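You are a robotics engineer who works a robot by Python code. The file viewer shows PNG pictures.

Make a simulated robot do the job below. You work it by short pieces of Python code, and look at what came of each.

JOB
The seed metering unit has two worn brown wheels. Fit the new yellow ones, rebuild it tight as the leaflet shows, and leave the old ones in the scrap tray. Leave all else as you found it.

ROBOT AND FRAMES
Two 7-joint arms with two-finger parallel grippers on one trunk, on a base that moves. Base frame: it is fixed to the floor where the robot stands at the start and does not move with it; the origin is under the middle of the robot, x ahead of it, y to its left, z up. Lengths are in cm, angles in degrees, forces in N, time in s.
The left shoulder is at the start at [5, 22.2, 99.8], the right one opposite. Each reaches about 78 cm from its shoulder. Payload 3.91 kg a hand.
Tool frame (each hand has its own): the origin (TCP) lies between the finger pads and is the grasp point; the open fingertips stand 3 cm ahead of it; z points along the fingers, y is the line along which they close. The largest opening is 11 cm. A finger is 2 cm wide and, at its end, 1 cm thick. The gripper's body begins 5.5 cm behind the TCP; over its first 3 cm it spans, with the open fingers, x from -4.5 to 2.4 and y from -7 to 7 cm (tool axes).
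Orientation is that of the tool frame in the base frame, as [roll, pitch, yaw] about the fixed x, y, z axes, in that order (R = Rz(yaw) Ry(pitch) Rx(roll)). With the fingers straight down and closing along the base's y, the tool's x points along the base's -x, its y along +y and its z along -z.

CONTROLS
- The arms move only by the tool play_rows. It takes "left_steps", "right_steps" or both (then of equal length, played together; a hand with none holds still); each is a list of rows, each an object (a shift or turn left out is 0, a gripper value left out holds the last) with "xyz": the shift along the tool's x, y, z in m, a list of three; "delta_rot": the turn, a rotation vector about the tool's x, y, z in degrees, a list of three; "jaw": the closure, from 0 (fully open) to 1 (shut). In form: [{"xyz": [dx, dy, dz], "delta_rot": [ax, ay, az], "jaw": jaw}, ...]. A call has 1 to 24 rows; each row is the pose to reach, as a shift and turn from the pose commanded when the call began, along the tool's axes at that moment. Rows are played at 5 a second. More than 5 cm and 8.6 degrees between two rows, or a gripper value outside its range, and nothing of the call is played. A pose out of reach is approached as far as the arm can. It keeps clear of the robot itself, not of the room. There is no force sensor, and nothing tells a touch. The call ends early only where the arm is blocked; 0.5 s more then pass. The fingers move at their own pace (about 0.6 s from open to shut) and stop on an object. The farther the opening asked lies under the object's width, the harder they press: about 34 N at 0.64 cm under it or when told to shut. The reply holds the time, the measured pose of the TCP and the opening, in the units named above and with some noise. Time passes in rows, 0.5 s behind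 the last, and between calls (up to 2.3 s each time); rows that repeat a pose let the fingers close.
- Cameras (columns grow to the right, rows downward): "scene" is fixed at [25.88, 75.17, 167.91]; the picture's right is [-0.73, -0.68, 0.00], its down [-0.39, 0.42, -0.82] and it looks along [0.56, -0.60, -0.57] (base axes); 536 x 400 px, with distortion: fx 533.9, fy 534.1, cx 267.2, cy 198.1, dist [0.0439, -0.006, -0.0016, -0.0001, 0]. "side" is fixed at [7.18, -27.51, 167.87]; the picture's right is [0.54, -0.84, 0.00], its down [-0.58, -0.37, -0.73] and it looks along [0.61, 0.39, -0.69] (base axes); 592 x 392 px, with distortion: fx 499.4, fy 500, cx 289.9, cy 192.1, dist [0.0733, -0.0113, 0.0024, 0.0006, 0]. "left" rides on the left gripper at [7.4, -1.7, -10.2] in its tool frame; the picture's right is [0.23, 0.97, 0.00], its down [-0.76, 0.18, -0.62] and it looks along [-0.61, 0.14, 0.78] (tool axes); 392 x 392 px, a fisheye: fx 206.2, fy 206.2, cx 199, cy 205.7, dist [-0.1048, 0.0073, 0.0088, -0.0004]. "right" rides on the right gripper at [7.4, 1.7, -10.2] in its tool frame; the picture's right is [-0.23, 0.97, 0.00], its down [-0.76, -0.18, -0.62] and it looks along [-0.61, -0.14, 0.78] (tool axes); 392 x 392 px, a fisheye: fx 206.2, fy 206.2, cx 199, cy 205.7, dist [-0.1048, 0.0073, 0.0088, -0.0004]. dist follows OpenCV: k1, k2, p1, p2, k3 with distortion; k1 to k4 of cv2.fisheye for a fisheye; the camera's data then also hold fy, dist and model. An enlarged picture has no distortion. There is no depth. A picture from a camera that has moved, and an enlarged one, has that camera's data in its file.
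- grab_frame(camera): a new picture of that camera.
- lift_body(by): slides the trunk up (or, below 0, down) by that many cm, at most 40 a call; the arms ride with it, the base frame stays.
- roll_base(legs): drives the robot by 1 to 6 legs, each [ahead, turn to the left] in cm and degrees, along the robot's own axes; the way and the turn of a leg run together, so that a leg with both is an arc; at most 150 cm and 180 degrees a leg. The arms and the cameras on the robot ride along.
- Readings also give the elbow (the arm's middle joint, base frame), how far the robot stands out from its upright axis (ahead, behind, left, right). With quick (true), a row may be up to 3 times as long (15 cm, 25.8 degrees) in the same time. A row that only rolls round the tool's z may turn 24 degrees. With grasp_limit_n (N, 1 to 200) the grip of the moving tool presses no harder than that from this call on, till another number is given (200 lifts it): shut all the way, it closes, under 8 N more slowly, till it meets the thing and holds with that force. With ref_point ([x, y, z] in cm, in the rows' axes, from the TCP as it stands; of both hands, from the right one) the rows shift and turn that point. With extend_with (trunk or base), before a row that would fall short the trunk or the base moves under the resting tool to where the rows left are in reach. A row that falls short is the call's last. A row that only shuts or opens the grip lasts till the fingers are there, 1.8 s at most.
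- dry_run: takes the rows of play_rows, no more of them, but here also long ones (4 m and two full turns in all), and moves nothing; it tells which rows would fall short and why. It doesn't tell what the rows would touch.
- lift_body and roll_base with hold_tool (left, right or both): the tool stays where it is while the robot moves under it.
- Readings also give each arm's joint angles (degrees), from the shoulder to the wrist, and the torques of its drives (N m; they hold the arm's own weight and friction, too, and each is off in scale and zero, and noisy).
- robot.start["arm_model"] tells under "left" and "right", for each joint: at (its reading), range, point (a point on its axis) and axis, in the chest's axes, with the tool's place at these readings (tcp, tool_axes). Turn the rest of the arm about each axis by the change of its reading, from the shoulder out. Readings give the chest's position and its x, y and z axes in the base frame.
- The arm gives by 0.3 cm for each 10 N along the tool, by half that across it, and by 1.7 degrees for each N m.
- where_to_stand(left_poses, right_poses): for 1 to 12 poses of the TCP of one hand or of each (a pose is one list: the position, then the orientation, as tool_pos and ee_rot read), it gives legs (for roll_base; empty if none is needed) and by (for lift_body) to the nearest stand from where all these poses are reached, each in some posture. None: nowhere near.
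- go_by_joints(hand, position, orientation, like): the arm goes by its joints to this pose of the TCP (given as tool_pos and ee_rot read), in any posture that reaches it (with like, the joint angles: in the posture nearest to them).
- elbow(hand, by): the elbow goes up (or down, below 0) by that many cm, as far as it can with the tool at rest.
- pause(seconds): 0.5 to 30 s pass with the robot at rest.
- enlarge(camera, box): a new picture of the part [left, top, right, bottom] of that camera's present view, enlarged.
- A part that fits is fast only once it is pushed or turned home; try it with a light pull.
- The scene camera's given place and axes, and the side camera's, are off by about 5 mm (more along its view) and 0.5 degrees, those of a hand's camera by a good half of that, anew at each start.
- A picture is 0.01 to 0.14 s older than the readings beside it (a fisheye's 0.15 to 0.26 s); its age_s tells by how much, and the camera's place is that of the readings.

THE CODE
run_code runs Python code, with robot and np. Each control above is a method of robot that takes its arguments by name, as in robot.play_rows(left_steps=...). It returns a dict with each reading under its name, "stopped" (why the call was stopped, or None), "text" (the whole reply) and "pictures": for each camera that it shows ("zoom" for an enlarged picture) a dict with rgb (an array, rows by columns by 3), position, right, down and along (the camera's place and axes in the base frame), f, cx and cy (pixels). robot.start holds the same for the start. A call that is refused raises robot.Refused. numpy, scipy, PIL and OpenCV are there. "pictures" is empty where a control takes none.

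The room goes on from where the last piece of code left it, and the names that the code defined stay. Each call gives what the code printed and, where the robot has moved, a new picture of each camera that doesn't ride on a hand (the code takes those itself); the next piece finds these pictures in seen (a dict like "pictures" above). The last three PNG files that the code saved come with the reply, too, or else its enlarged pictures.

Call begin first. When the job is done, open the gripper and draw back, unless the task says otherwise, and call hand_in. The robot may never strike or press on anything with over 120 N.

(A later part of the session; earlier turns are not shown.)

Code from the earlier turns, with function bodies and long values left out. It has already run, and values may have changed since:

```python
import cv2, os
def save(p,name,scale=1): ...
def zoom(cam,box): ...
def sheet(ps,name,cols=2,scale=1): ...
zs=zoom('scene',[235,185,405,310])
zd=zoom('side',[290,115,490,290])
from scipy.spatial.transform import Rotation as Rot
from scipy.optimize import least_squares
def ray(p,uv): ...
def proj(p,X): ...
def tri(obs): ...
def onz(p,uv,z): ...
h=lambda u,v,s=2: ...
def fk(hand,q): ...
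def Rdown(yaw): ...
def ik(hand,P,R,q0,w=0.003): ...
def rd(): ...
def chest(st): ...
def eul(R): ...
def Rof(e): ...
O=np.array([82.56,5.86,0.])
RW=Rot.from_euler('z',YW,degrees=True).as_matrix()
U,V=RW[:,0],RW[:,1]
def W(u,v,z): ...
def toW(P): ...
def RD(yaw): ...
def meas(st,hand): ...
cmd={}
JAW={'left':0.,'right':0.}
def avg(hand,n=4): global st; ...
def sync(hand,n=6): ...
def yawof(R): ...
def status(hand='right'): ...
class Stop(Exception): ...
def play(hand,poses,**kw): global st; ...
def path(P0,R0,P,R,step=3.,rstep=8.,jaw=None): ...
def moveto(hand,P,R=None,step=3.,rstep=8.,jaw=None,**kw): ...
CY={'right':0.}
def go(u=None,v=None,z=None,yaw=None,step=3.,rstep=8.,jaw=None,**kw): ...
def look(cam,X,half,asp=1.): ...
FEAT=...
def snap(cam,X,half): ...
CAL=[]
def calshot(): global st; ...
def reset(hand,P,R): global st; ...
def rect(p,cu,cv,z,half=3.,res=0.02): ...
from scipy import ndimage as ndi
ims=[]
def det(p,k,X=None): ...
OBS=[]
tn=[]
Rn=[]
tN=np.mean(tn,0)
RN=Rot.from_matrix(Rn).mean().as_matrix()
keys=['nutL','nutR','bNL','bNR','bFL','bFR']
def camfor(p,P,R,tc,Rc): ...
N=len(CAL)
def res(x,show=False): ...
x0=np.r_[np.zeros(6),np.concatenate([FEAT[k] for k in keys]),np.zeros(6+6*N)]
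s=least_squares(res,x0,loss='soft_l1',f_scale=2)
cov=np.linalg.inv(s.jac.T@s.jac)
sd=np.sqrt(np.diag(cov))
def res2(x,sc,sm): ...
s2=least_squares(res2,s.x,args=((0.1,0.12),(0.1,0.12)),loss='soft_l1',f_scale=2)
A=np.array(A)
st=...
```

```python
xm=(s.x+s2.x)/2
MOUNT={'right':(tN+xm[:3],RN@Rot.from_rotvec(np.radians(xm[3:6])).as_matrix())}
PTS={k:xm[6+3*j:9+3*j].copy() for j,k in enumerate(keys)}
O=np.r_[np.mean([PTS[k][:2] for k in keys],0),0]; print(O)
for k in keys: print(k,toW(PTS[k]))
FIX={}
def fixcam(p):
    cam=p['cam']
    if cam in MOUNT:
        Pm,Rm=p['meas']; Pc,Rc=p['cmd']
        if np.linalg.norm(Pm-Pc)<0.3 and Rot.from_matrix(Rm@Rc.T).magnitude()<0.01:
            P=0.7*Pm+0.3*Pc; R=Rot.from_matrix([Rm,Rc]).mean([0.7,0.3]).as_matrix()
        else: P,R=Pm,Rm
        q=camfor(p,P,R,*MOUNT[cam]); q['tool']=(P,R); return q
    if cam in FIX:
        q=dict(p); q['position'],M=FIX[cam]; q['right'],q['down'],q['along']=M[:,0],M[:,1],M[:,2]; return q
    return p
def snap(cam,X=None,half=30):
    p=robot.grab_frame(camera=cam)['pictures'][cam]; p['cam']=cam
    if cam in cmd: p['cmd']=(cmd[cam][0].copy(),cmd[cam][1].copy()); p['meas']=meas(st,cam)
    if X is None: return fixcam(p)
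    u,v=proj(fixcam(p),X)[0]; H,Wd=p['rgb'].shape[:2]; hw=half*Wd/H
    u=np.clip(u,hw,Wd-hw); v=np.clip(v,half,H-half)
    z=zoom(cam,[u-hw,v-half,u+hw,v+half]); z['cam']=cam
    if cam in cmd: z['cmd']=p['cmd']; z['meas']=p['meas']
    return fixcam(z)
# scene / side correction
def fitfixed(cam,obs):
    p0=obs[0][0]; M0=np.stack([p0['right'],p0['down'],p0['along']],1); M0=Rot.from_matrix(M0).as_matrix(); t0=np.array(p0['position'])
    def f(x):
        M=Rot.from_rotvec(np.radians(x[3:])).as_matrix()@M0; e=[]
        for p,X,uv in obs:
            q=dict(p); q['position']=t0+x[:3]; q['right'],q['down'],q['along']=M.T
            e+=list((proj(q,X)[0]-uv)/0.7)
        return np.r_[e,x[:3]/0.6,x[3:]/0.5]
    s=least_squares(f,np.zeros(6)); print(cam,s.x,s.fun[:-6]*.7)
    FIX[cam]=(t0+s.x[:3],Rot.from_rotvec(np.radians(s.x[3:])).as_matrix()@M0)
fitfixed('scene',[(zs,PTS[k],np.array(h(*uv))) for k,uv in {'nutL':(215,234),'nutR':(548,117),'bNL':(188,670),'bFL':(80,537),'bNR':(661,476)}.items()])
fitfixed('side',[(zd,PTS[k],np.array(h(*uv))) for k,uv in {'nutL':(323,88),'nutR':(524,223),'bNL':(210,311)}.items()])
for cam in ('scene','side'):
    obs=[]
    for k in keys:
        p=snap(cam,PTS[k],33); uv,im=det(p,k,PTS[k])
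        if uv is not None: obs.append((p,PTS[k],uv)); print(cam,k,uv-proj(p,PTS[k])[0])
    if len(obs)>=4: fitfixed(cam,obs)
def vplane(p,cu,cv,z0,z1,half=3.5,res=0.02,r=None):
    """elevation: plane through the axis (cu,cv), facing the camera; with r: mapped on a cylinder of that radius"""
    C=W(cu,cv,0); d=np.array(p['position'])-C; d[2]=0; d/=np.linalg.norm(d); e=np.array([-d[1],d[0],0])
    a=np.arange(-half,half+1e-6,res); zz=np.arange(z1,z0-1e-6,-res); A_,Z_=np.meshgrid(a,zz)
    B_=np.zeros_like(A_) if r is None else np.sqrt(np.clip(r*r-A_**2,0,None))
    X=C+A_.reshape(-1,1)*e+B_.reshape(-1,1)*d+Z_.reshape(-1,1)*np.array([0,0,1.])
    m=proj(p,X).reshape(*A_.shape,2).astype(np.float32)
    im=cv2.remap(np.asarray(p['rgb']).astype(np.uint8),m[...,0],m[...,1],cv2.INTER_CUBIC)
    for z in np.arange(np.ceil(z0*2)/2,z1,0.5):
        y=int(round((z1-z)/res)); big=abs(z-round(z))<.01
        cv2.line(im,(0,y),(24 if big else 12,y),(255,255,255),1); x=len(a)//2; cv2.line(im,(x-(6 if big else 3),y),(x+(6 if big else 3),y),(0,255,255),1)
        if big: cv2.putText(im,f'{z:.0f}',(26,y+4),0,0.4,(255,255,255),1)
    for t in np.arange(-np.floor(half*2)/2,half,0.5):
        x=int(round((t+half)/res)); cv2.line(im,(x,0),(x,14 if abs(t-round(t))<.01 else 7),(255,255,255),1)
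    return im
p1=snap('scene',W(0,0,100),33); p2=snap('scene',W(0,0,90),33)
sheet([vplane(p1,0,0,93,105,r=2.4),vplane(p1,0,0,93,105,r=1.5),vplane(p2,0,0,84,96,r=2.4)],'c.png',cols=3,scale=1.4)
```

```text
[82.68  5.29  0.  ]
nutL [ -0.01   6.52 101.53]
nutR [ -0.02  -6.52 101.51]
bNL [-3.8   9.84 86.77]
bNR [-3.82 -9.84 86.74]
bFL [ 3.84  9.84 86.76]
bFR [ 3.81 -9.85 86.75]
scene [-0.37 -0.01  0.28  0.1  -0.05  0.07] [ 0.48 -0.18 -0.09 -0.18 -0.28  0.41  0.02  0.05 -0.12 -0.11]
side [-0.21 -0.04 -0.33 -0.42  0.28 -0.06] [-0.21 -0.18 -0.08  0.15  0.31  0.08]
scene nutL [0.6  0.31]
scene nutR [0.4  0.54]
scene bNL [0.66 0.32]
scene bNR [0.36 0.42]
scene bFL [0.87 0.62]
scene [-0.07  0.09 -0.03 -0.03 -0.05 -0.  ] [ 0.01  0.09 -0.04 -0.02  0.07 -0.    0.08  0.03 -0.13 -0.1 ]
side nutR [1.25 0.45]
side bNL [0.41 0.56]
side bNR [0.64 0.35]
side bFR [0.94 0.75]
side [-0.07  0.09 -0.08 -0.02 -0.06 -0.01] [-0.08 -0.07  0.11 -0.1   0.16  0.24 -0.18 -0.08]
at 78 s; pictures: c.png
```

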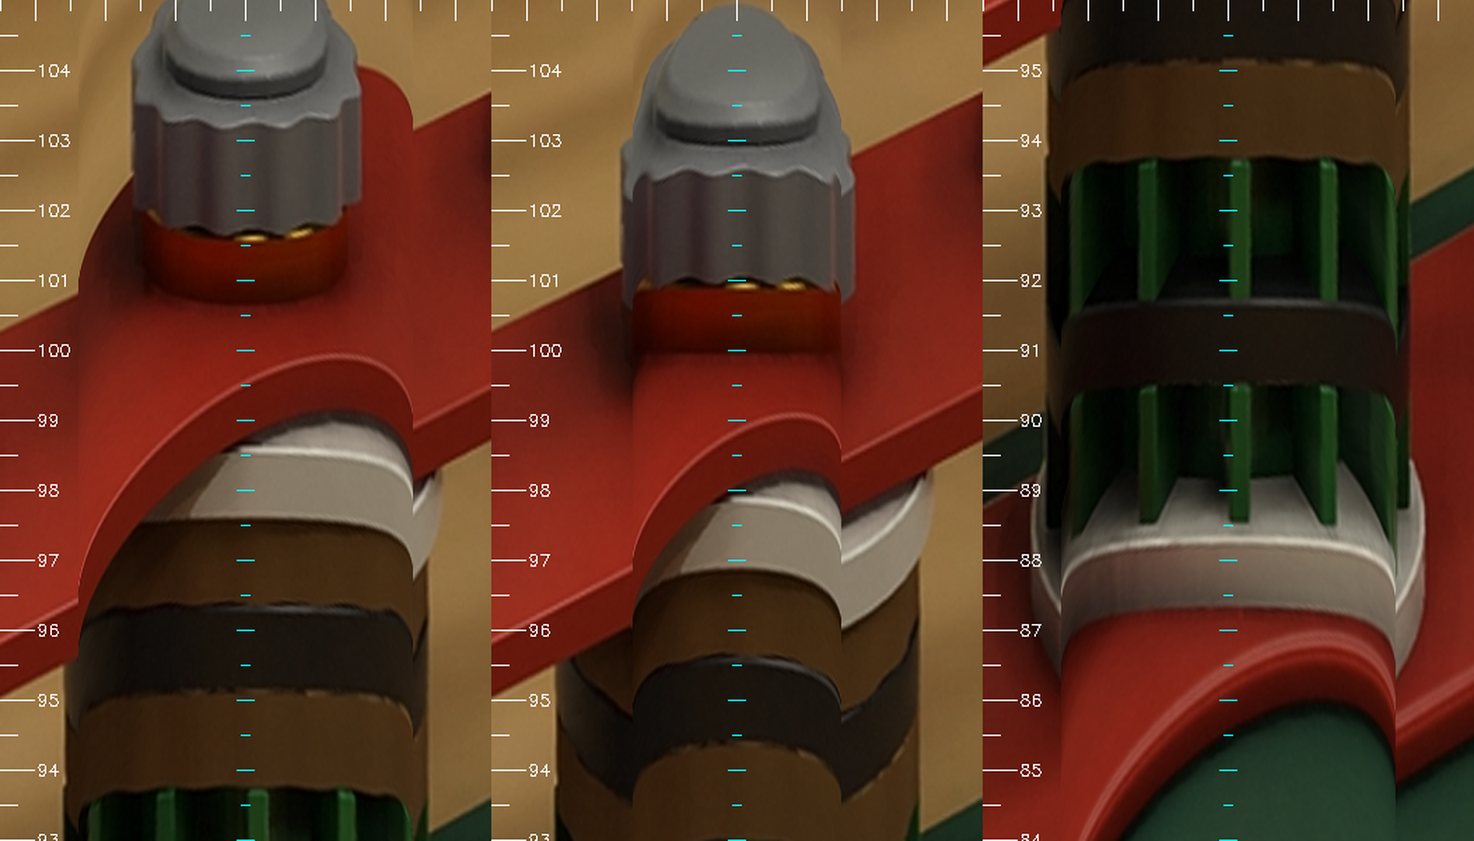

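```python
def play(hand,poses,check=True,**kw):
    global st
    for i in range(0,len(poses),24):
        ch=poses[i:i+24]; P0,R0=cmd[hand]; rows=[]
        for P,R,j in ch:
            row={'xyz':((R0.T@(P-P0))/100).tolist(),'delta_rot':np.degrees(Rot.from_matrix(R0.T@R).as_rotvec()).tolist()}
            if j is not None: row['jaw']=float(j); JAW[hand]=float(j)
            rows.append(row)
        st=robot.play_rows(**{hand+'_steps':rows},**kw)
        cmd[hand]=(ch[-1][0].copy(),ch[-1][1].copy())
        extra=[l for l in st['text'].split('\n') if not l.startswith(('time','left_','right_','trunk travel','robot x','stands out','chest ','right joints allow','left joints allow'))]
        if extra: print('NOTE',extra)
        if st['stopped'] or any('short' in l or 'reach' in l for l in extra):
            print('STOPPED',st['stopped']); print(status(hand)); raise Stop(st['stopped'])
    return st
def grip(width,hand='right',**kw):
    P,R=cmd[hand]; play(hand,[(P,R,float(np.clip(1-width/11.,0,1)))],**kw); return st[hand+'_width']
def wait(t=0.5):
    global st
    st=robot.pause(seconds=t)
def top(p,cu,cv,z,half=3.,res=None,circ=(),n=400):
    res=res or 2*half/n
    im,uu,vv=rect(p,cu,cv,z,half,res); n=im.shape[0]; c=(n-1)/2; im=im.copy()
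    for t in np.arange(-np.floor(half*2)/2,half,0.5):
        x=int(round(c+t/res)); L=12 if abs(t-round(t))<.01 else 6
        cv2.line(im,(x,0),(x,L),(255,255,255),1); cv2.line(im,(0,x),(L,x),(255,255,255),1)
    ci=int(round(c*16))
    cv2.line(im,(ci-96,ci),(ci+96,ci),(0,255,255),1,cv2.LINE_AA,4); cv2.line(im,(ci,ci-96),(ci,ci+96),(0,255,255),1,cv2.LINE_AA,4)
    for r_ in circ: cv2.circle(im,(ci,ci),int(r_/res*16),(0,255,255),1,cv2.LINE_AA,4)
    return im
go(0,0,109,0); print(grip(4.6)); wait(0.6); print(status())
r=snap('right')
pc=snap('right',W(0,0,102.7),34); pL=snap('right',W(0,6.5,101.5),34); pR=snap('right',W(0,-6.5,101.5),34)
ps=snap('scene',W(0,0,106),33)
sheet([r,top(pc,0,0,102.7,2.5,circ=[1.65]),top(pL,0,6.5,101.5,2.5,circ=[1.5]),top(pR,0,-6.5,101.5,2.5,circ=[1.5]),snap('right',W(0,0,106),60),ps['rgb'][:,70:466]],'c.png',cols=3,scale=1.2)
save({'rgb':ps['rgb']},'b.png',2)
```

```text
4.65
right W=[  0.07  -0.27 108.93] yaw=-0.1 err=[ 0.07 -0.27 -0.07] rerr=[ 0.1 -0.2 -0.1] w=4.65 q7=46.3 t7=-0.09 stop=None
at 80 s; pictures: scene, side, c.png, b.png
```

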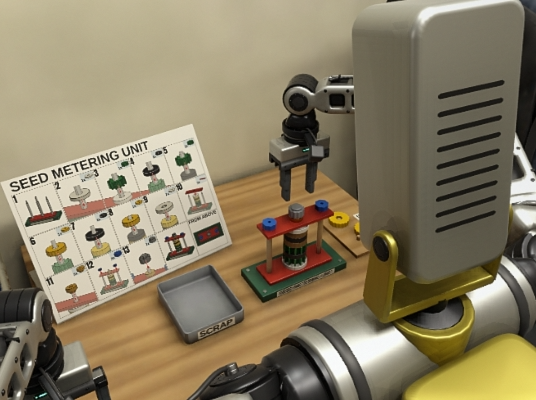

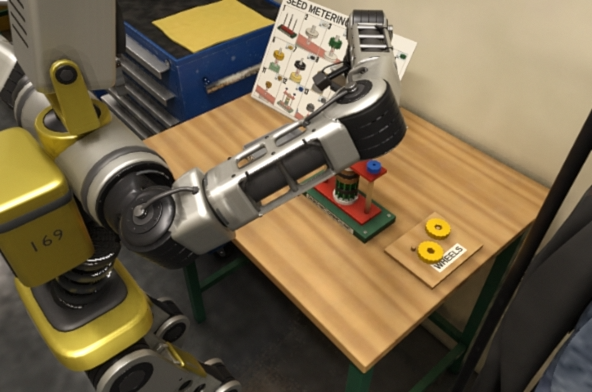

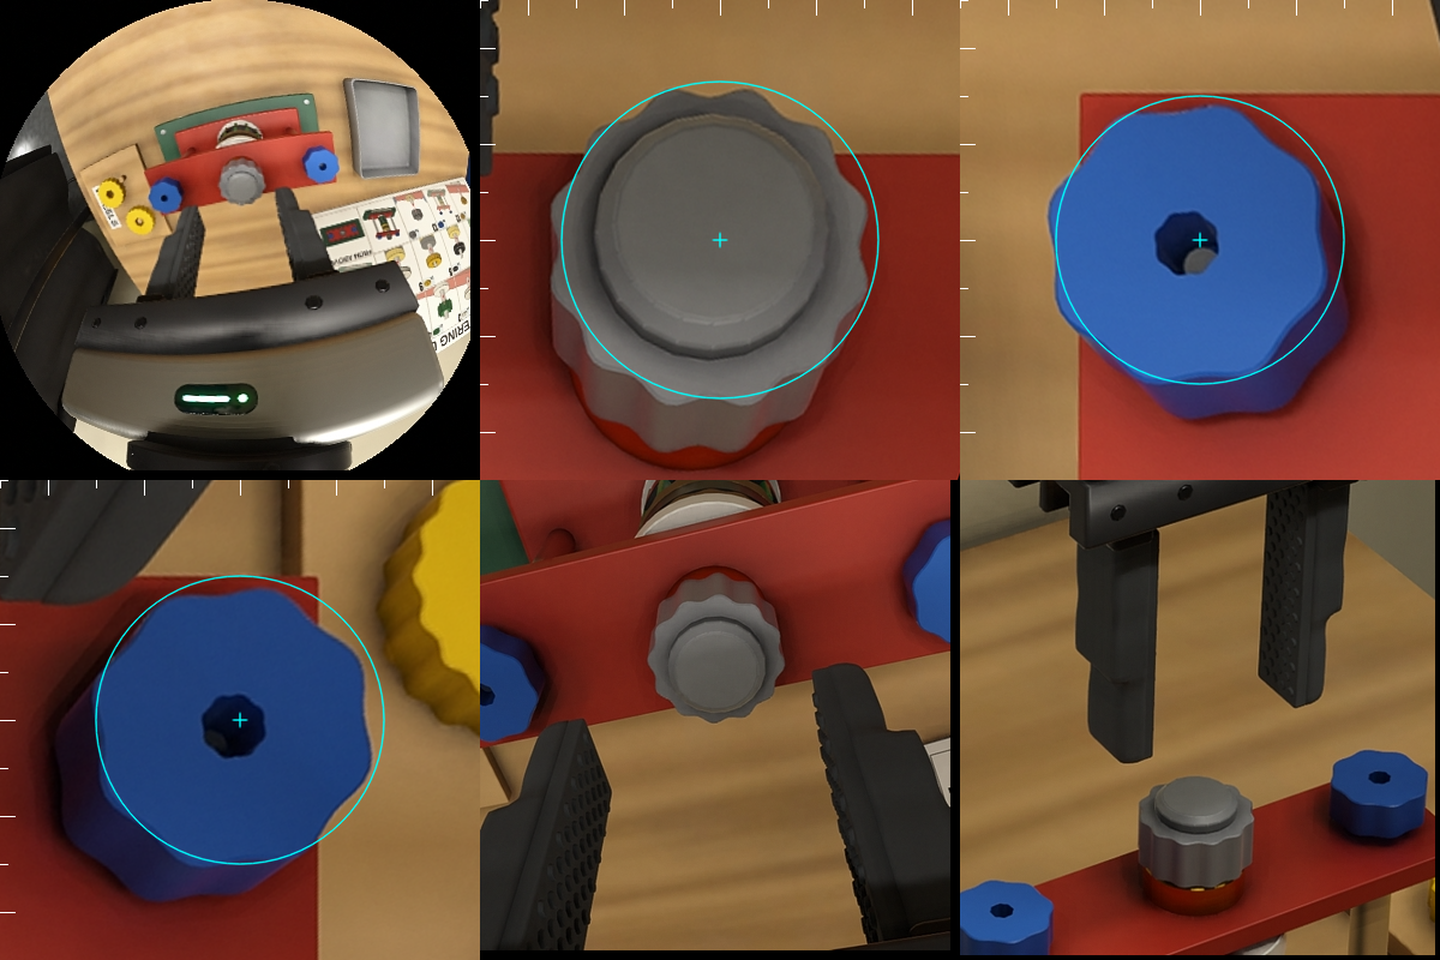

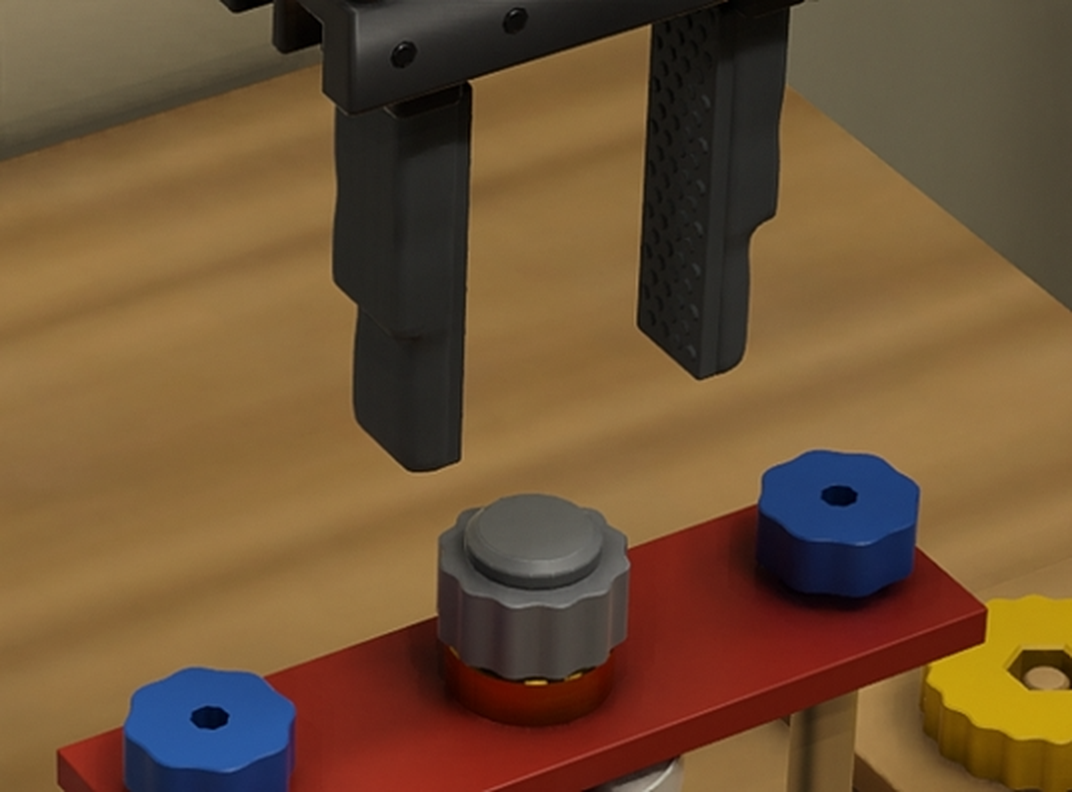

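```python
def onplane(p,uv,axis,val):
    o,d=ray(p,uv); o=toW(o); d=d@RW; return o+d*(val-o[axis])/d[axis]
print('tips',onplane(ps,h(700,379),0,-0.95),onplane(ps,h(460,462),0,-0.95),onplane(ps,h(638,326),0,1.05))
LM=['nutL','nutR','bNL','bNR','bFL','bFR']
def locate(lm=None,hand='right',verbose=True):
    obs=[]
    for k in (lm or LM):
        try: p=snap(hand,PTS[k],33); uv,im=det(p,k,PTS[k])
        except Exception as ex: continue
        if uv is not None and np.linalg.norm(uv-proj(p,PTS[k])[0])<25: obs.append((p,PTS[k],uv,k))
    P0,R0=p['tool']
    def f(x):
        P=P0+x[:3]; R=Rot.from_rotvec(np.radians(x[3:])).as_matrix()@R0; e=[]
        for q,X,uv,k in obs: e+=list((proj(camfor(q,P,R,*MOUNT[hand]),X)[0]-uv)/0.4)
        return np.r_[e,x[:3]/0.08,x[3:]/0.07]
    s=least_squares(f,np.zeros(6),loss='soft_l1',f_scale=2); P=P0+s.x[:3]; R=Rot.from_rotvec(np.radians(s.x[3:])).as_matrix()@R0
    if verbose: print('located',toW(P),'yaw %.2f'%yawof(R),'vs cmd',(P-cmd[hand][0])@RW,np.degrees(Rot.from_matrix(R@cmd[hand][1].T).as_rotvec())@RW,[o[3] for o in obs],'rms %.2f'%(np.sqrt(np.mean(s.fun[:-6]**2))*.4 if obs else -1))
    return P,R
def relocate(p,PR): 
    q=camfor(p,*PR,*MOUNT[p['cam']]); q['tool']=PR; return q
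PR=locate()
pc=relocate(pc,PR);pL=relocate(pL,PR);pR=relocate(pR,PR)
def polar(p,cu,cv,z,r0,r1,nr=60,na=720):
    a=np.radians(np.arange(na)*360/na); rr=np.linspace(r0,r1,nr); A_,R_=np.meshgrid(a,rr)
    X=W(cu,cv,z)+(R_*np.cos(A_)).reshape(-1,1)*U+(R_*np.sin(A_)).reshape(-1,1)*V
    m=proj(p,X).reshape(nr,na,2).astype(np.float32)
    return cv2.remap(np.asarray(p['rgb']).astype(np.uint8),m[...,0],m[...,1],cv2.INTER_CUBIC)
def ticks(im):
    im=im.copy()
    for a in range(0,360,15):
        x=int(a*im.shape[1]/360); cv2.line(im,(x,0),(x,8),(255,255,255),1)
        if a%30==0: cv2.putText(im,str(a),(x+2,18),0,0.35,(0,255,255),1)
    return im
a=np.hstack([top(pc,0,0,102.7,2.,circ=[1.65]),top(pL,0,6.5,101.5,2.,circ=[1.5]),top(pR,0,-6.5,101.5,2.,circ=[1.5])])
b=np.vstack([ticks(polar(p,0,v,z,r0,r1,80,1200)) for p,v,z,r0,r1 in ((pc,0,102.7,1.3,1.9),(pL,6.52,101.5,1.1,1.7),(pR,-6.52,101.5,1.1,1.7))])
save({'rgb':np.vstack([a,b])},'c.png')
```

```text
tips [ -0.95  -2.68 105.92] [ -0.95   2.19 105.9 ] [  1.05  -2.73 105.84]
located [  0.1   -0.29 108.92] yaw -0.04 vs cmd [ 0.1  -0.29 -0.08] [ 0.05 -0.22 -0.04] ['nutL', 'nutR', 'bNL', 'bNR'] rms 0.14
at 80 s; pictures: c.png
```

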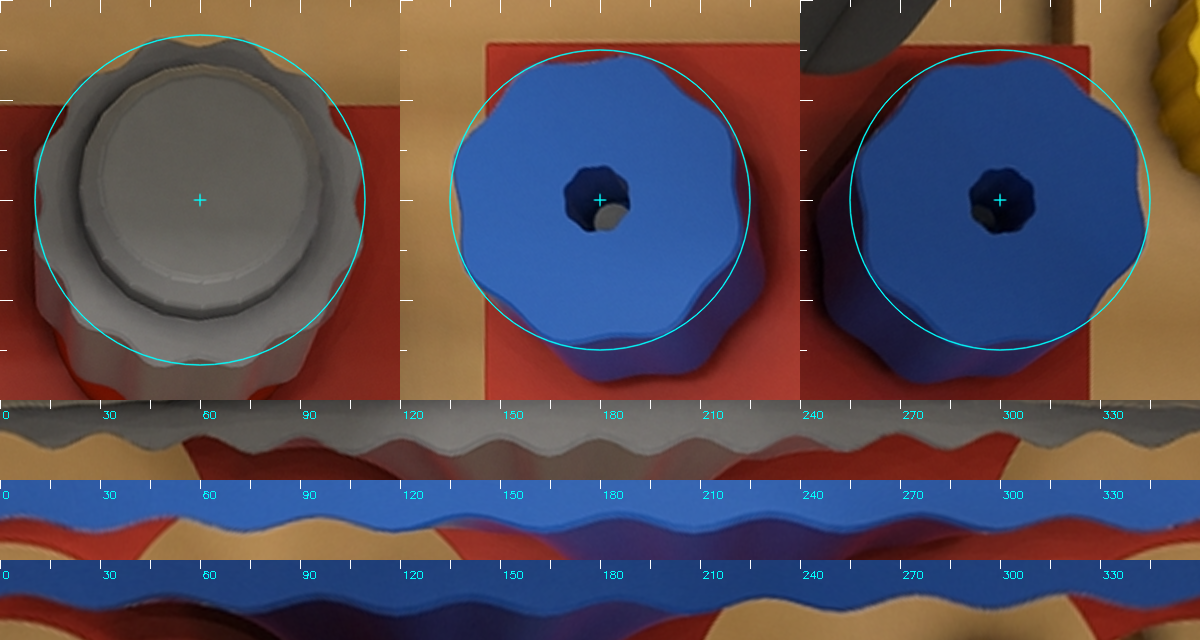

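```python
def fixcam(p):
    cam=p['cam']
    if cam in MOUNT:
        P,R=p['meas']; q=camfor(p,P,R,*MOUNT[cam]); q['tool']=(P,R); return q
    if cam in FIX:
        q=dict(p); q['position'],M=FIX[cam]; q['right'],q['down'],q['along']=M[:,0],M[:,1],M[:,2]; return q
    return p
def nudge(du=0,dv=0,dz=0,dyaw=0,hand='right',step=1.,**kw):
    P,R=cmd[hand]; moveto(hand,P+du*U+dv*V+np.array([0,0,dz]),Rot.from_euler('z',dyaw,degrees=True).as_matrix()@R,step=step,**kw)
    if hand=='right': CY['right']+=dyaw
for d in [(0,0,0),(-0.1,0.29,0),(0,0,0),(0.05,0,0),(0.05,0,0),(-0.1,0,0),(0,0.05,0),(0,0.05,0),(0,-0.1,0),(0,0,-1),(0,0,1)]:
    nudge(*d); wait(0.5); print(d,'read',toW(meas(st,'right')[0]),st['chest position'],end=' '); locate()
save(r,'c.png',0.3)
```

```text
(0, 0, 0) read [  0.07  -0.26 108.93] [37.78, 33.07, 117.76] located [  0.09  -0.29 108.93] yaw -0.04 vs cmd [ 0.09 -0.29 -0.07] [ 0.08 -0.28 -0.04] ['nutL', 'nutR', 'bNL', 'bNR'] rms 0.12
(-0.1, 0.29, 0) read [ -0.08  -0.14 109.  ] [37.78, 33.07, 117.76] located [ -0.08   0.04 108.94] yaw -0.04 vs cmd [ 0.02 -0.25 -0.06] [ 0.07 -0.29 -0.04] ['nutL', 'nutR', 'bNL', 'bNR'] rms 0.10
(0, 0, 0) read [ -0.07  -0.15 109.  ] [37.78, 33.07, 117.76] located [ -0.07   0.04 108.93] yaw -0.03 vs cmd [ 0.03 -0.25 -0.07] [ 0.07 -0.24 -0.03] ['nutL', 'nutR', 'bNL', 'bNR'] rms 0.11
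(0.05, 0, 0) read [ -0.15   0.15 108.96] [37.78, 33.08, 117.76] located [ -0.02   0.12 108.93] yaw -0.02 vs cmd [ 0.03 -0.17 -0.07] [ 0.06 -0.24 -0.02] ['nutL', 'nutR', 'bNL', 'bNR'] rms 0.12
(0.05, 0, 0) read [  0.03   0.21 109.  ] [37.78, 33.07, 117.76] located [  0.06   0.13 108.94] yaw -0.04 vs cmd [ 0.06 -0.16 -0.06] [ 0.06 -0.28 -0.04] ['nutL', 'nutR', 'bNL', 'bNR'] rms 0.16
(-0.1, 0, 0) read [ -0.06   0.29 108.95] [37.78, 33.08, 117.76] located [ -0.03   0.29 108.93] yaw -0.04 vs cmd [ 0.07 -0.   -0.07] [ 0.08 -0.29 -0.04] ['nutL', 'nutR', 'bNL', 'bNR'] rms 0.13
(0, 0.05, 0) read [ -0.07   0.28 108.95] [37.78, 33.07, 117.76] located [ -0.04   0.29 108.91] yaw -0.03 vs cmd [ 0.06 -0.05 -0.09] [ 0.06 -0.28 -0.03] ['nutL', 'nutR', 'bNL', 'bNR'] rms 0.13
(0, 0.05, 0) read [  0.05   0.36 108.96] [37.78, 33.08, 117.76] located [  0.03   0.38 108.92] yaw -0.03 vs cmd [ 0.13 -0.01 -0.08] [ 0.06 -0.25 -0.03] ['nutL', 'nutR', 'bNL', 'bNR'] rms 0.11
(0, -0.1, 0) read [ -0.04   0.34 108.94] [37.78, 33.07, 117.76] located [ -0.02   0.3  108.91] yaw -0.05 vs cmd [ 0.08  0.01 -0.09] [ 0.06 -0.26 -0.05] ['nutL', 'nutR', 'bNL', 'bNR'] rms 0.09
(0, 0, -1) read [ -0.02   0.33 107.92] [37.78, 33.08, 117.76] located [ -0.05   0.29 107.85] yaw -0.05 vs cmd [ 0.05  0.   -0.15] [ 0.07 -0.26 -0.05] ['nutL', 'nutR', 'bNL', 'bNR'] rms 0.17
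(0, 0, 1) read [ -0.05   0.3  109.01] [37.78, 33.07, 117.76] located [ -0.04   0.27 108.98] yaw -0.05 vs cmd [ 0.06 -0.02 -0.02] [ 0.09 -0.31 -0.05] ['nutL', 'nutR', 'bNL', 'bNR'] rms 0.10
at 91 s; pictures: scene, side, c.png
```

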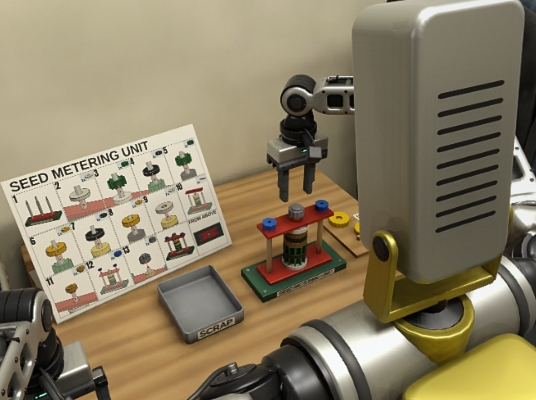

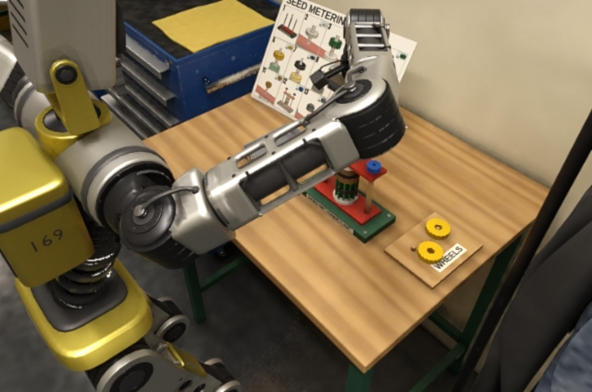

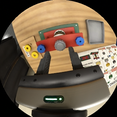

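```python
def fine(u,v,z,yaw=None,tol=0.04,n=6,lm=None,zt=0.08):
    for i in range(n):
        wait(0.5); P,R=locate(lm,verbose=False); e=np.array([u,v,z])-toW(P); ey=0 if yaw is None else (yaw-yawof(R)+180)%360-180
        if np.hypot(e[0],e[1])<tol and abs(e[2])<zt and abs(ey)<0.4: break
        if i<n-1: nudge(*(e*0.85),ey*0.85 if abs(ey)>0.3 else 0)
    print(f'fine {i} err',e,'yaw err %.2f'%ey,'tilt',np.degrees(Rot.from_matrix(R@RD(yawof(R)).T).as_rotvec())@RW,'cmd',toW(cmd['right'][0]))
    return P,R
def tq(): return np.array(st['right_joint torques'])
go(0,0,108,-90,rstep=15); go(z=104.3,step=1.5); fine(0,0,104.3,-90)
print(tq()); print(grip(0,grasp_limit_n=200)); wait(0.5); print(status(),tq()); locate()
a=snap('scene',W(0,0,102),33); b=snap('right',W(0,0,102),50)
for k in range(4):
    nudge(dyaw=15,rstep=3) if False else go(yaw=CY['right']+15,rstep=3); print(status(),tq())
c=snap('scene',W(0,0,102),33); d=snap('right',W(0,0,102),50)
sheet([a,b,c,d],'c.png',scale=1.2)
```

```text
fine 2 err [-0.03 -0.02  0.  ] yaw err -0.10 tilt [-0.02 -0.08  0.  ] cmd [ -0.14  -0.02 104.35]
[11.26  0.15  4.14 -2.   -0.07  0.04 -0.01]
3.28
right W=[  0.04   0.   104.3 ] yaw=-89.9 err=[ 0.18  0.03 -0.05] rerr=[-0.   0.   0.1] w=3.28 q7=135.6 t7=-0.04 stop=None [11.02  0.04  3.77 -1.78  0.    0.15 -0.04]
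located [ -0.     0.02 104.3 ] yaw -89.90 vs cmd [ 0.14  0.05 -0.05] [-0.03 -0.08  0.1 ] ['nutL', 'nutR', 'bNL', 'bFL'] rms 0.14
right W=[  0.04  -0.01 104.3 ] yaw=-75.3 err=[ 0.19  0.02 -0.05] rerr=[ 0.19  0.05 -0.3 ] w=3.28 q7=121.1 t7=-0.06 stop=None [10.4  -1.64  3.45 -1.26  0.21 -0.12 -0.06]
right W=[  0.04  -0.01 104.27] yaw=-60.0 err=[ 0.19  0.02 -0.08] rerr=[ 0.09  0.05 -0.  ] w=3.28 q7=106.7 t7=-0.07 stop=None [10.85 -0.27  4.35 -1.77  0.16 -0.1  -0.07]
right W=[  0.02   0.01 104.27] yaw=-45.4 err=[ 0.16  0.03 -0.08] rerr=[-0.   -0.42 -0.4 ] w=3.28 q7=93.2 t7=-0.04 stop=None [10.32 -0.96  4.14 -0.98  0.23 -0.64 -0.04]
right W=[  0.03   0.   104.27] yaw=-30.1 err=[ 0.17  0.02 -0.08] rerr=[-0.01 -0.22 -0.1 ] w=3.28 q7=78.1 t7=-0.12 stop=None [10.66 -0.57  3.94 -1.32 -0.09 -0.86 -0.12]
at 103 s; pictures: scene, side, c.png
```

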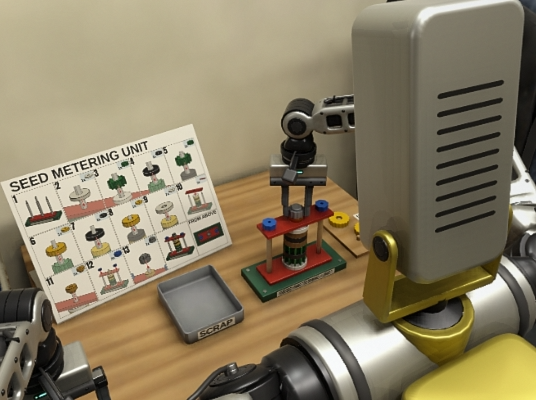

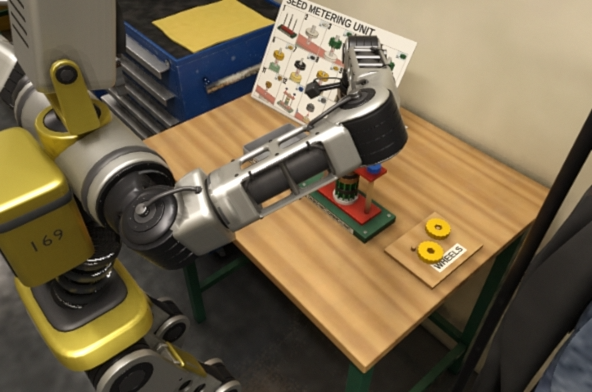

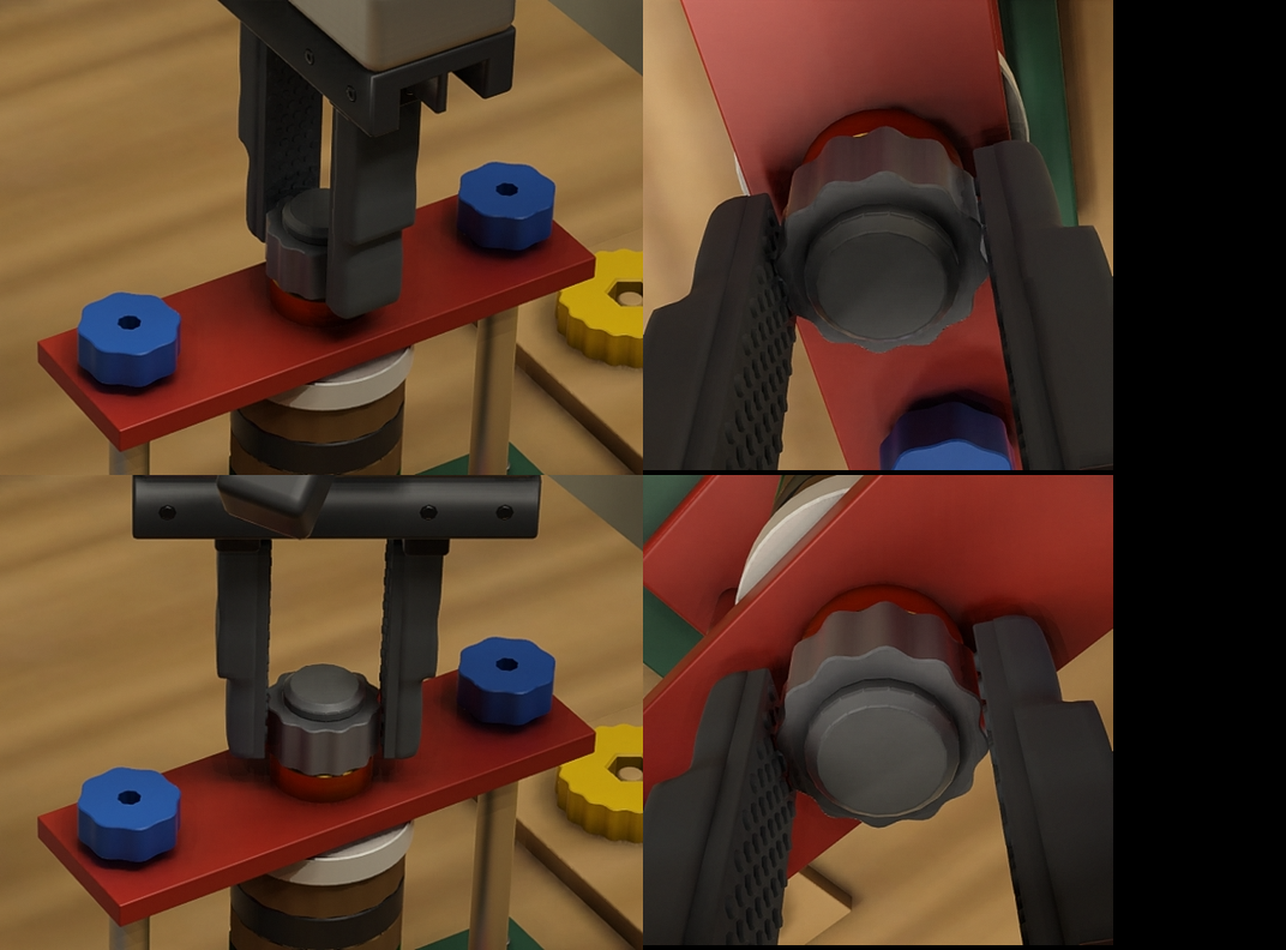

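```python
cap0=p1
for k in range(4):
    nudge(dz=0.03,dyaw=0); P,R=cmd['right']; go(yaw=CY['right']+60,rstep=10); print(status(),tq())
locate()
d=snap('right',W(0,0,102),50)
grip(4.6); go(yaw=-30,rstep=20); wait()
c=snap('scene',W(0,0,102),33)
sheet([vplane(cap0,0,0,99,105,half=2.5,r=1.65,res=0.0125),vplane(c,0,0,99,105,half=2.5,r=1.65,res=0.0125),d],'c.png',cols=3)
```

```text
right W=[  0.03   0.   104.31] yaw=30.1 err=[ 0.17  0.02 -0.07] rerr=[ 0.05 -0.09  0.1 ] w=3.28 q7=19.4 t7=-0.06 stop=None [10.58 -0.32  4.27 -1.71 -0.28 -0.98 -0.06]
right W=[  0.04   0.   104.34] yaw=90.1 err=[ 0.18  0.03 -0.07] rerr=[-0.   0.2  0.1] w=3.28 q7=-39.8 t7=-0.03 stop=None [10.87 -0.63  4.7  -1.11 -0.16 -0.31 -0.03]
right W=[  0.03  -0.01 104.35] yaw=149.7 err=[ 0.18  0.01 -0.09] rerr=[ 0.17 -0.1  -0.3 ] w=3.28 q7=-98.8 t7=-0.06 stop=None [10.91  0.46  4.5  -0.38 -0.18 -0.76 -0.06]
right W=[  0.03   0.01 104.35] yaw=210.1 err=[ 0.17  0.03 -0.12] rerr=[-0.07 -0.27  0.1 ] w=3.28 q7=-158.6 t7=-0.1 stop=None [11.13 -1.12  4.35  0.    0.37 -0.39 -0.1 ]
located [ -0.01   0.01 104.35] yaw 208.98 vs cmd [ 0.13  0.03 -0.12] [-0.05 -0.24 -1.02] ['nutL', 'nutR', 'bFL', 'bFR'] rms 0.26
at 114 s; pictures: scene, side, c.png
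```

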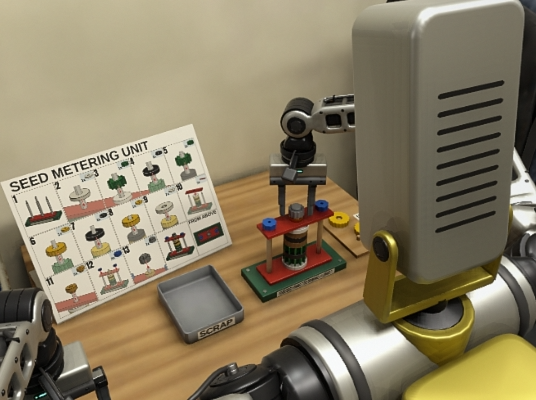

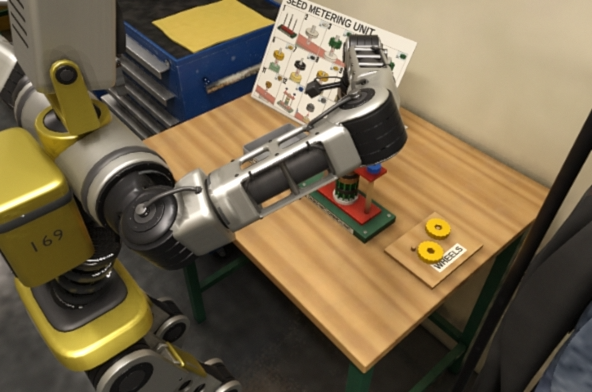

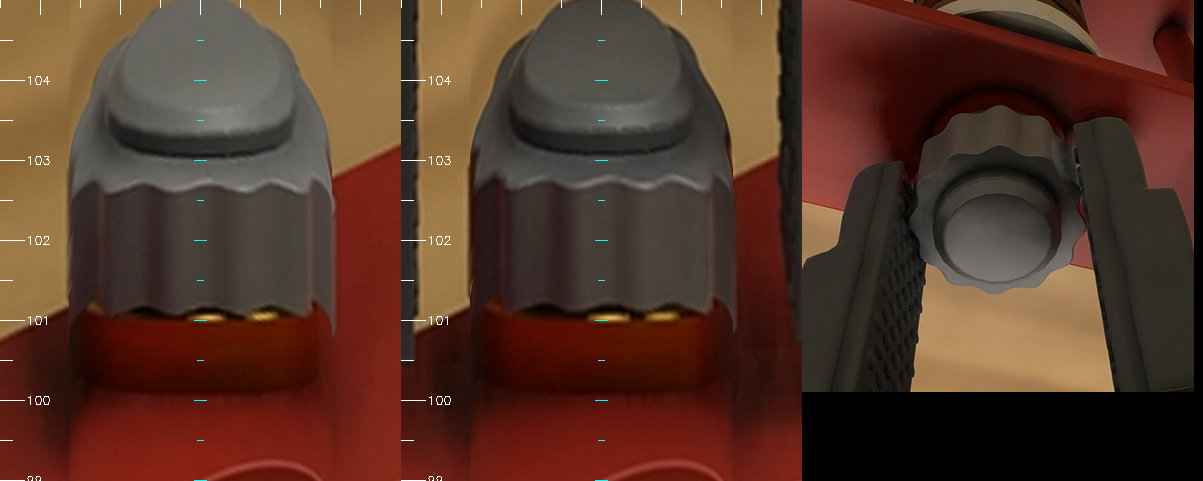

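```python
p2b=snap('scene',W(0,0,90),33); p1b=snap('scene',W(0,0,100),33)
sheet([vplane(p2,0,0,86,96,r=2.6),vplane(p2b,0,0,86,96,r=2.6),vplane(p1,0,0,94,104,r=2.6),vplane(p1b,0,0,94,104,r=2.6)],'c.png',cols=4,scale=1.1)
```

```text
at 114 s; pictures: c.png
```

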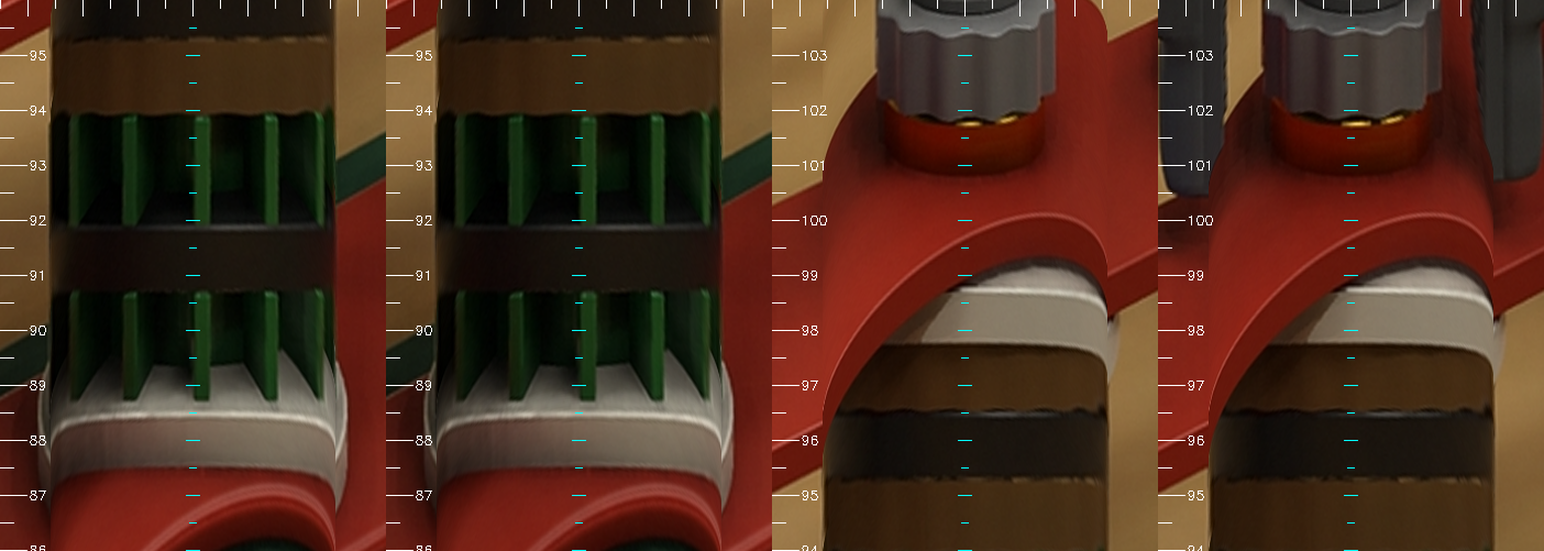

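```python
def lobes(p,cu,cv,z,r0,r1,n):
    im=polar(p,cu,cv,z,r0,r1,30,720).astype(float); return im
b=snap('right',W(0,0,102.7),40); PR=locate(); b=relocate(b,PR)
pol=ticks(polar(b,0,0,102.72,1.3,1.9,80,1200))
print(grip(0)); wait(); print(status(),tq())
ims=[snap('scene',W(0,0,102),33)]
for k in range(2):
    nudge(dz=0.2); wait(); print(status(),tq()); locate(); ims.append(snap('scene',W(0,0,102),33))
a=np.hstack([vplane(c,0,0,99,105,half=2.5,r=1.65,res=0.0125)[:,:400] for c in ims])
save({'rgb':np.vstack([a,pol])},'c.png')
```

```text
located [  0.04   0.02 104.36] yaw -30.02 vs cmd [ 0.19  0.05 -0.11] [-0.13  0.2  -0.02] ['nutL', 'bNL', 'bNR'] rms 0.15
3.26
right W=[ -0.06   0.01 104.41] yaw=-30.0 err=[ 0.09  0.03 -0.06] rerr=[-0.12  0.19  0.  ] w=3.26 q7=77.6 t7=0.0 stop=None [11.12 -0.58  4.65 -1.51 -0.03 -0.06  0.  ]
right W=[ -0.06   0.01 104.41] yaw=-29.9 err=[ 0.09  0.03 -0.26] rerr=[0.1  0.17 0.1 ] w=3.26 q7=77.8 t7=-0.01 stop=None [12.04 -0.18  4.63 -1.26  0.21 -1.02 -0.01]
located [  0.02   0.   104.35] yaw -29.88 vs cmd [ 0.16  0.03 -0.31] [0.01 0.08 0.12] ['nutL', 'bNL', 'bNR'] rms 0.16
right W=[ -0.06   0.01 104.41] yaw=-29.9 err=[ 0.09  0.03 -0.46] rerr=[0.01 0.22 0.1 ] w=3.26 q7=77.8 t7=0.01 stop=None [13.38  0.    5.17 -1.5   0.19 -1.28  0.01]
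located [  0.02   0.01 104.35] yaw -29.92 vs cmd [ 0.16  0.03 -0.52] [-0.02  0.14  0.08] ['nutL', 'bNL', 'bNR'] rms 0.18
at 118 s; pictures: scene, side, c.png
```

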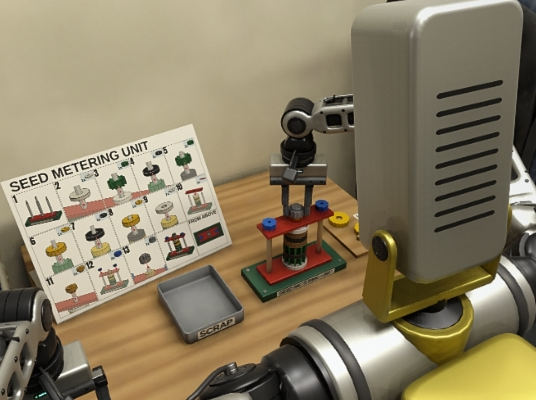

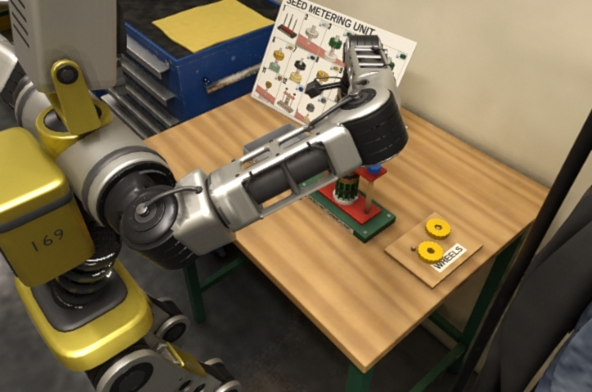

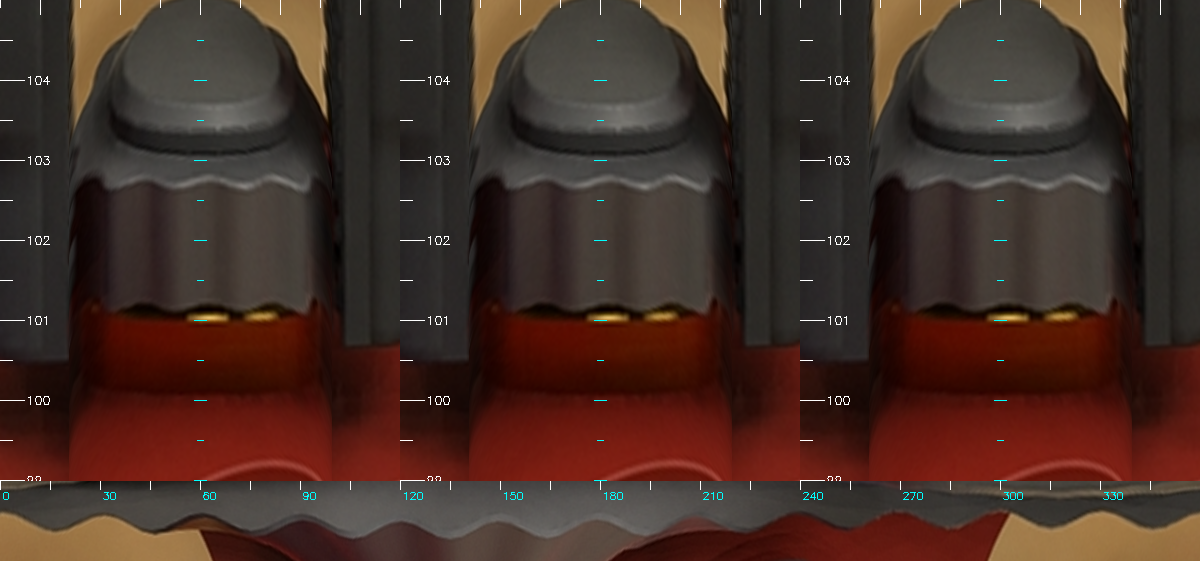

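```python
nudge(dz=-0.2)
go(yaw=15,rstep=5); wait(); print(status(),tq()); locate()
p2c=snap('scene',W(0,0,90),33); p1c=snap('scene',W(0,0,100),33)
sheet([vplane(p2b,0,0,86,96,r=2.6),vplane(p2c,0,0,86,96,r=2.6),vplane(p1b,0,0,94,104,r=2.6),vplane(p1c,0,0,94,104,r=2.6)],'c.png',cols=4,scale=1.1)
```

```text
right W=[ -0.09   0.01 104.65] yaw=14.8 err=[ 0.06  0.03 -0.02] rerr=[-0.07 -0.12 -0.2 ] w=3.26 q7=34.7 t7=-0.03 stop=None [11.55 -1.16  5.07 -0.64  0.41 -0.28 -0.03]
located [ -0.01   0.02 104.54] yaw 14.80 vs cmd [ 0.13  0.05 -0.13] [-0.13 -0.15 -0.2 ] ['nutL', 'nutR', 'bNL', 'bNR'] rms 0.17
at 121 s; pictures: scene, side, c.png
```

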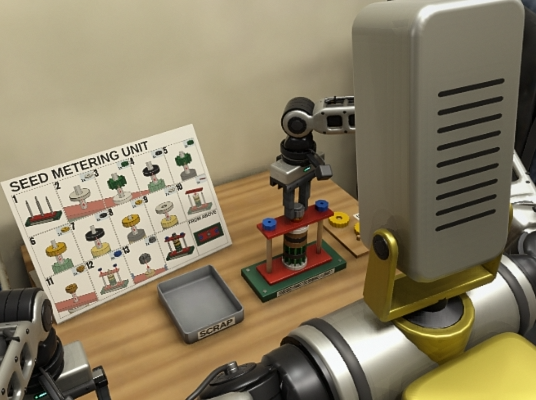

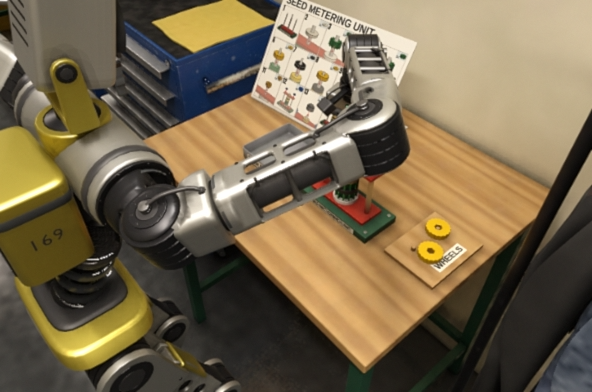

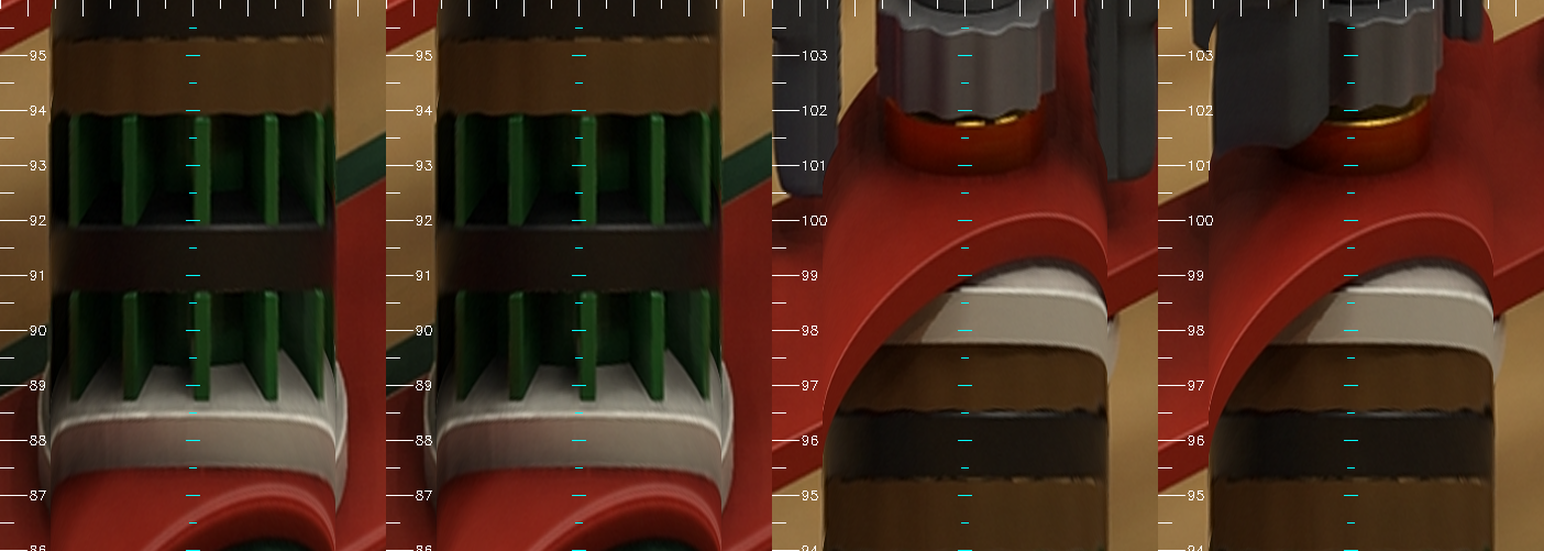

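```python
def zerr():
    wait(0.5); P,R=locate(verbose=False); return toW(P),(P-cmd['right'][0])@RW
for k in range(8):
    nudge(dz=0.25); w,e=zerr(); print(w,e,tq())
    if e[2]<-0.35: break
c=snap('scene',W(0,0,102),33); d=snap('right',W(0,0,102),50); sheet([c,d],'c.png')
```

```text
[ -0.01   0.02 104.54] [ 0.13  0.05 -0.38] [13.25  0.14  6.   -1.57  0.37 -1.2  -0.02]
at 122 s; pictures: scene, side, c.png
```

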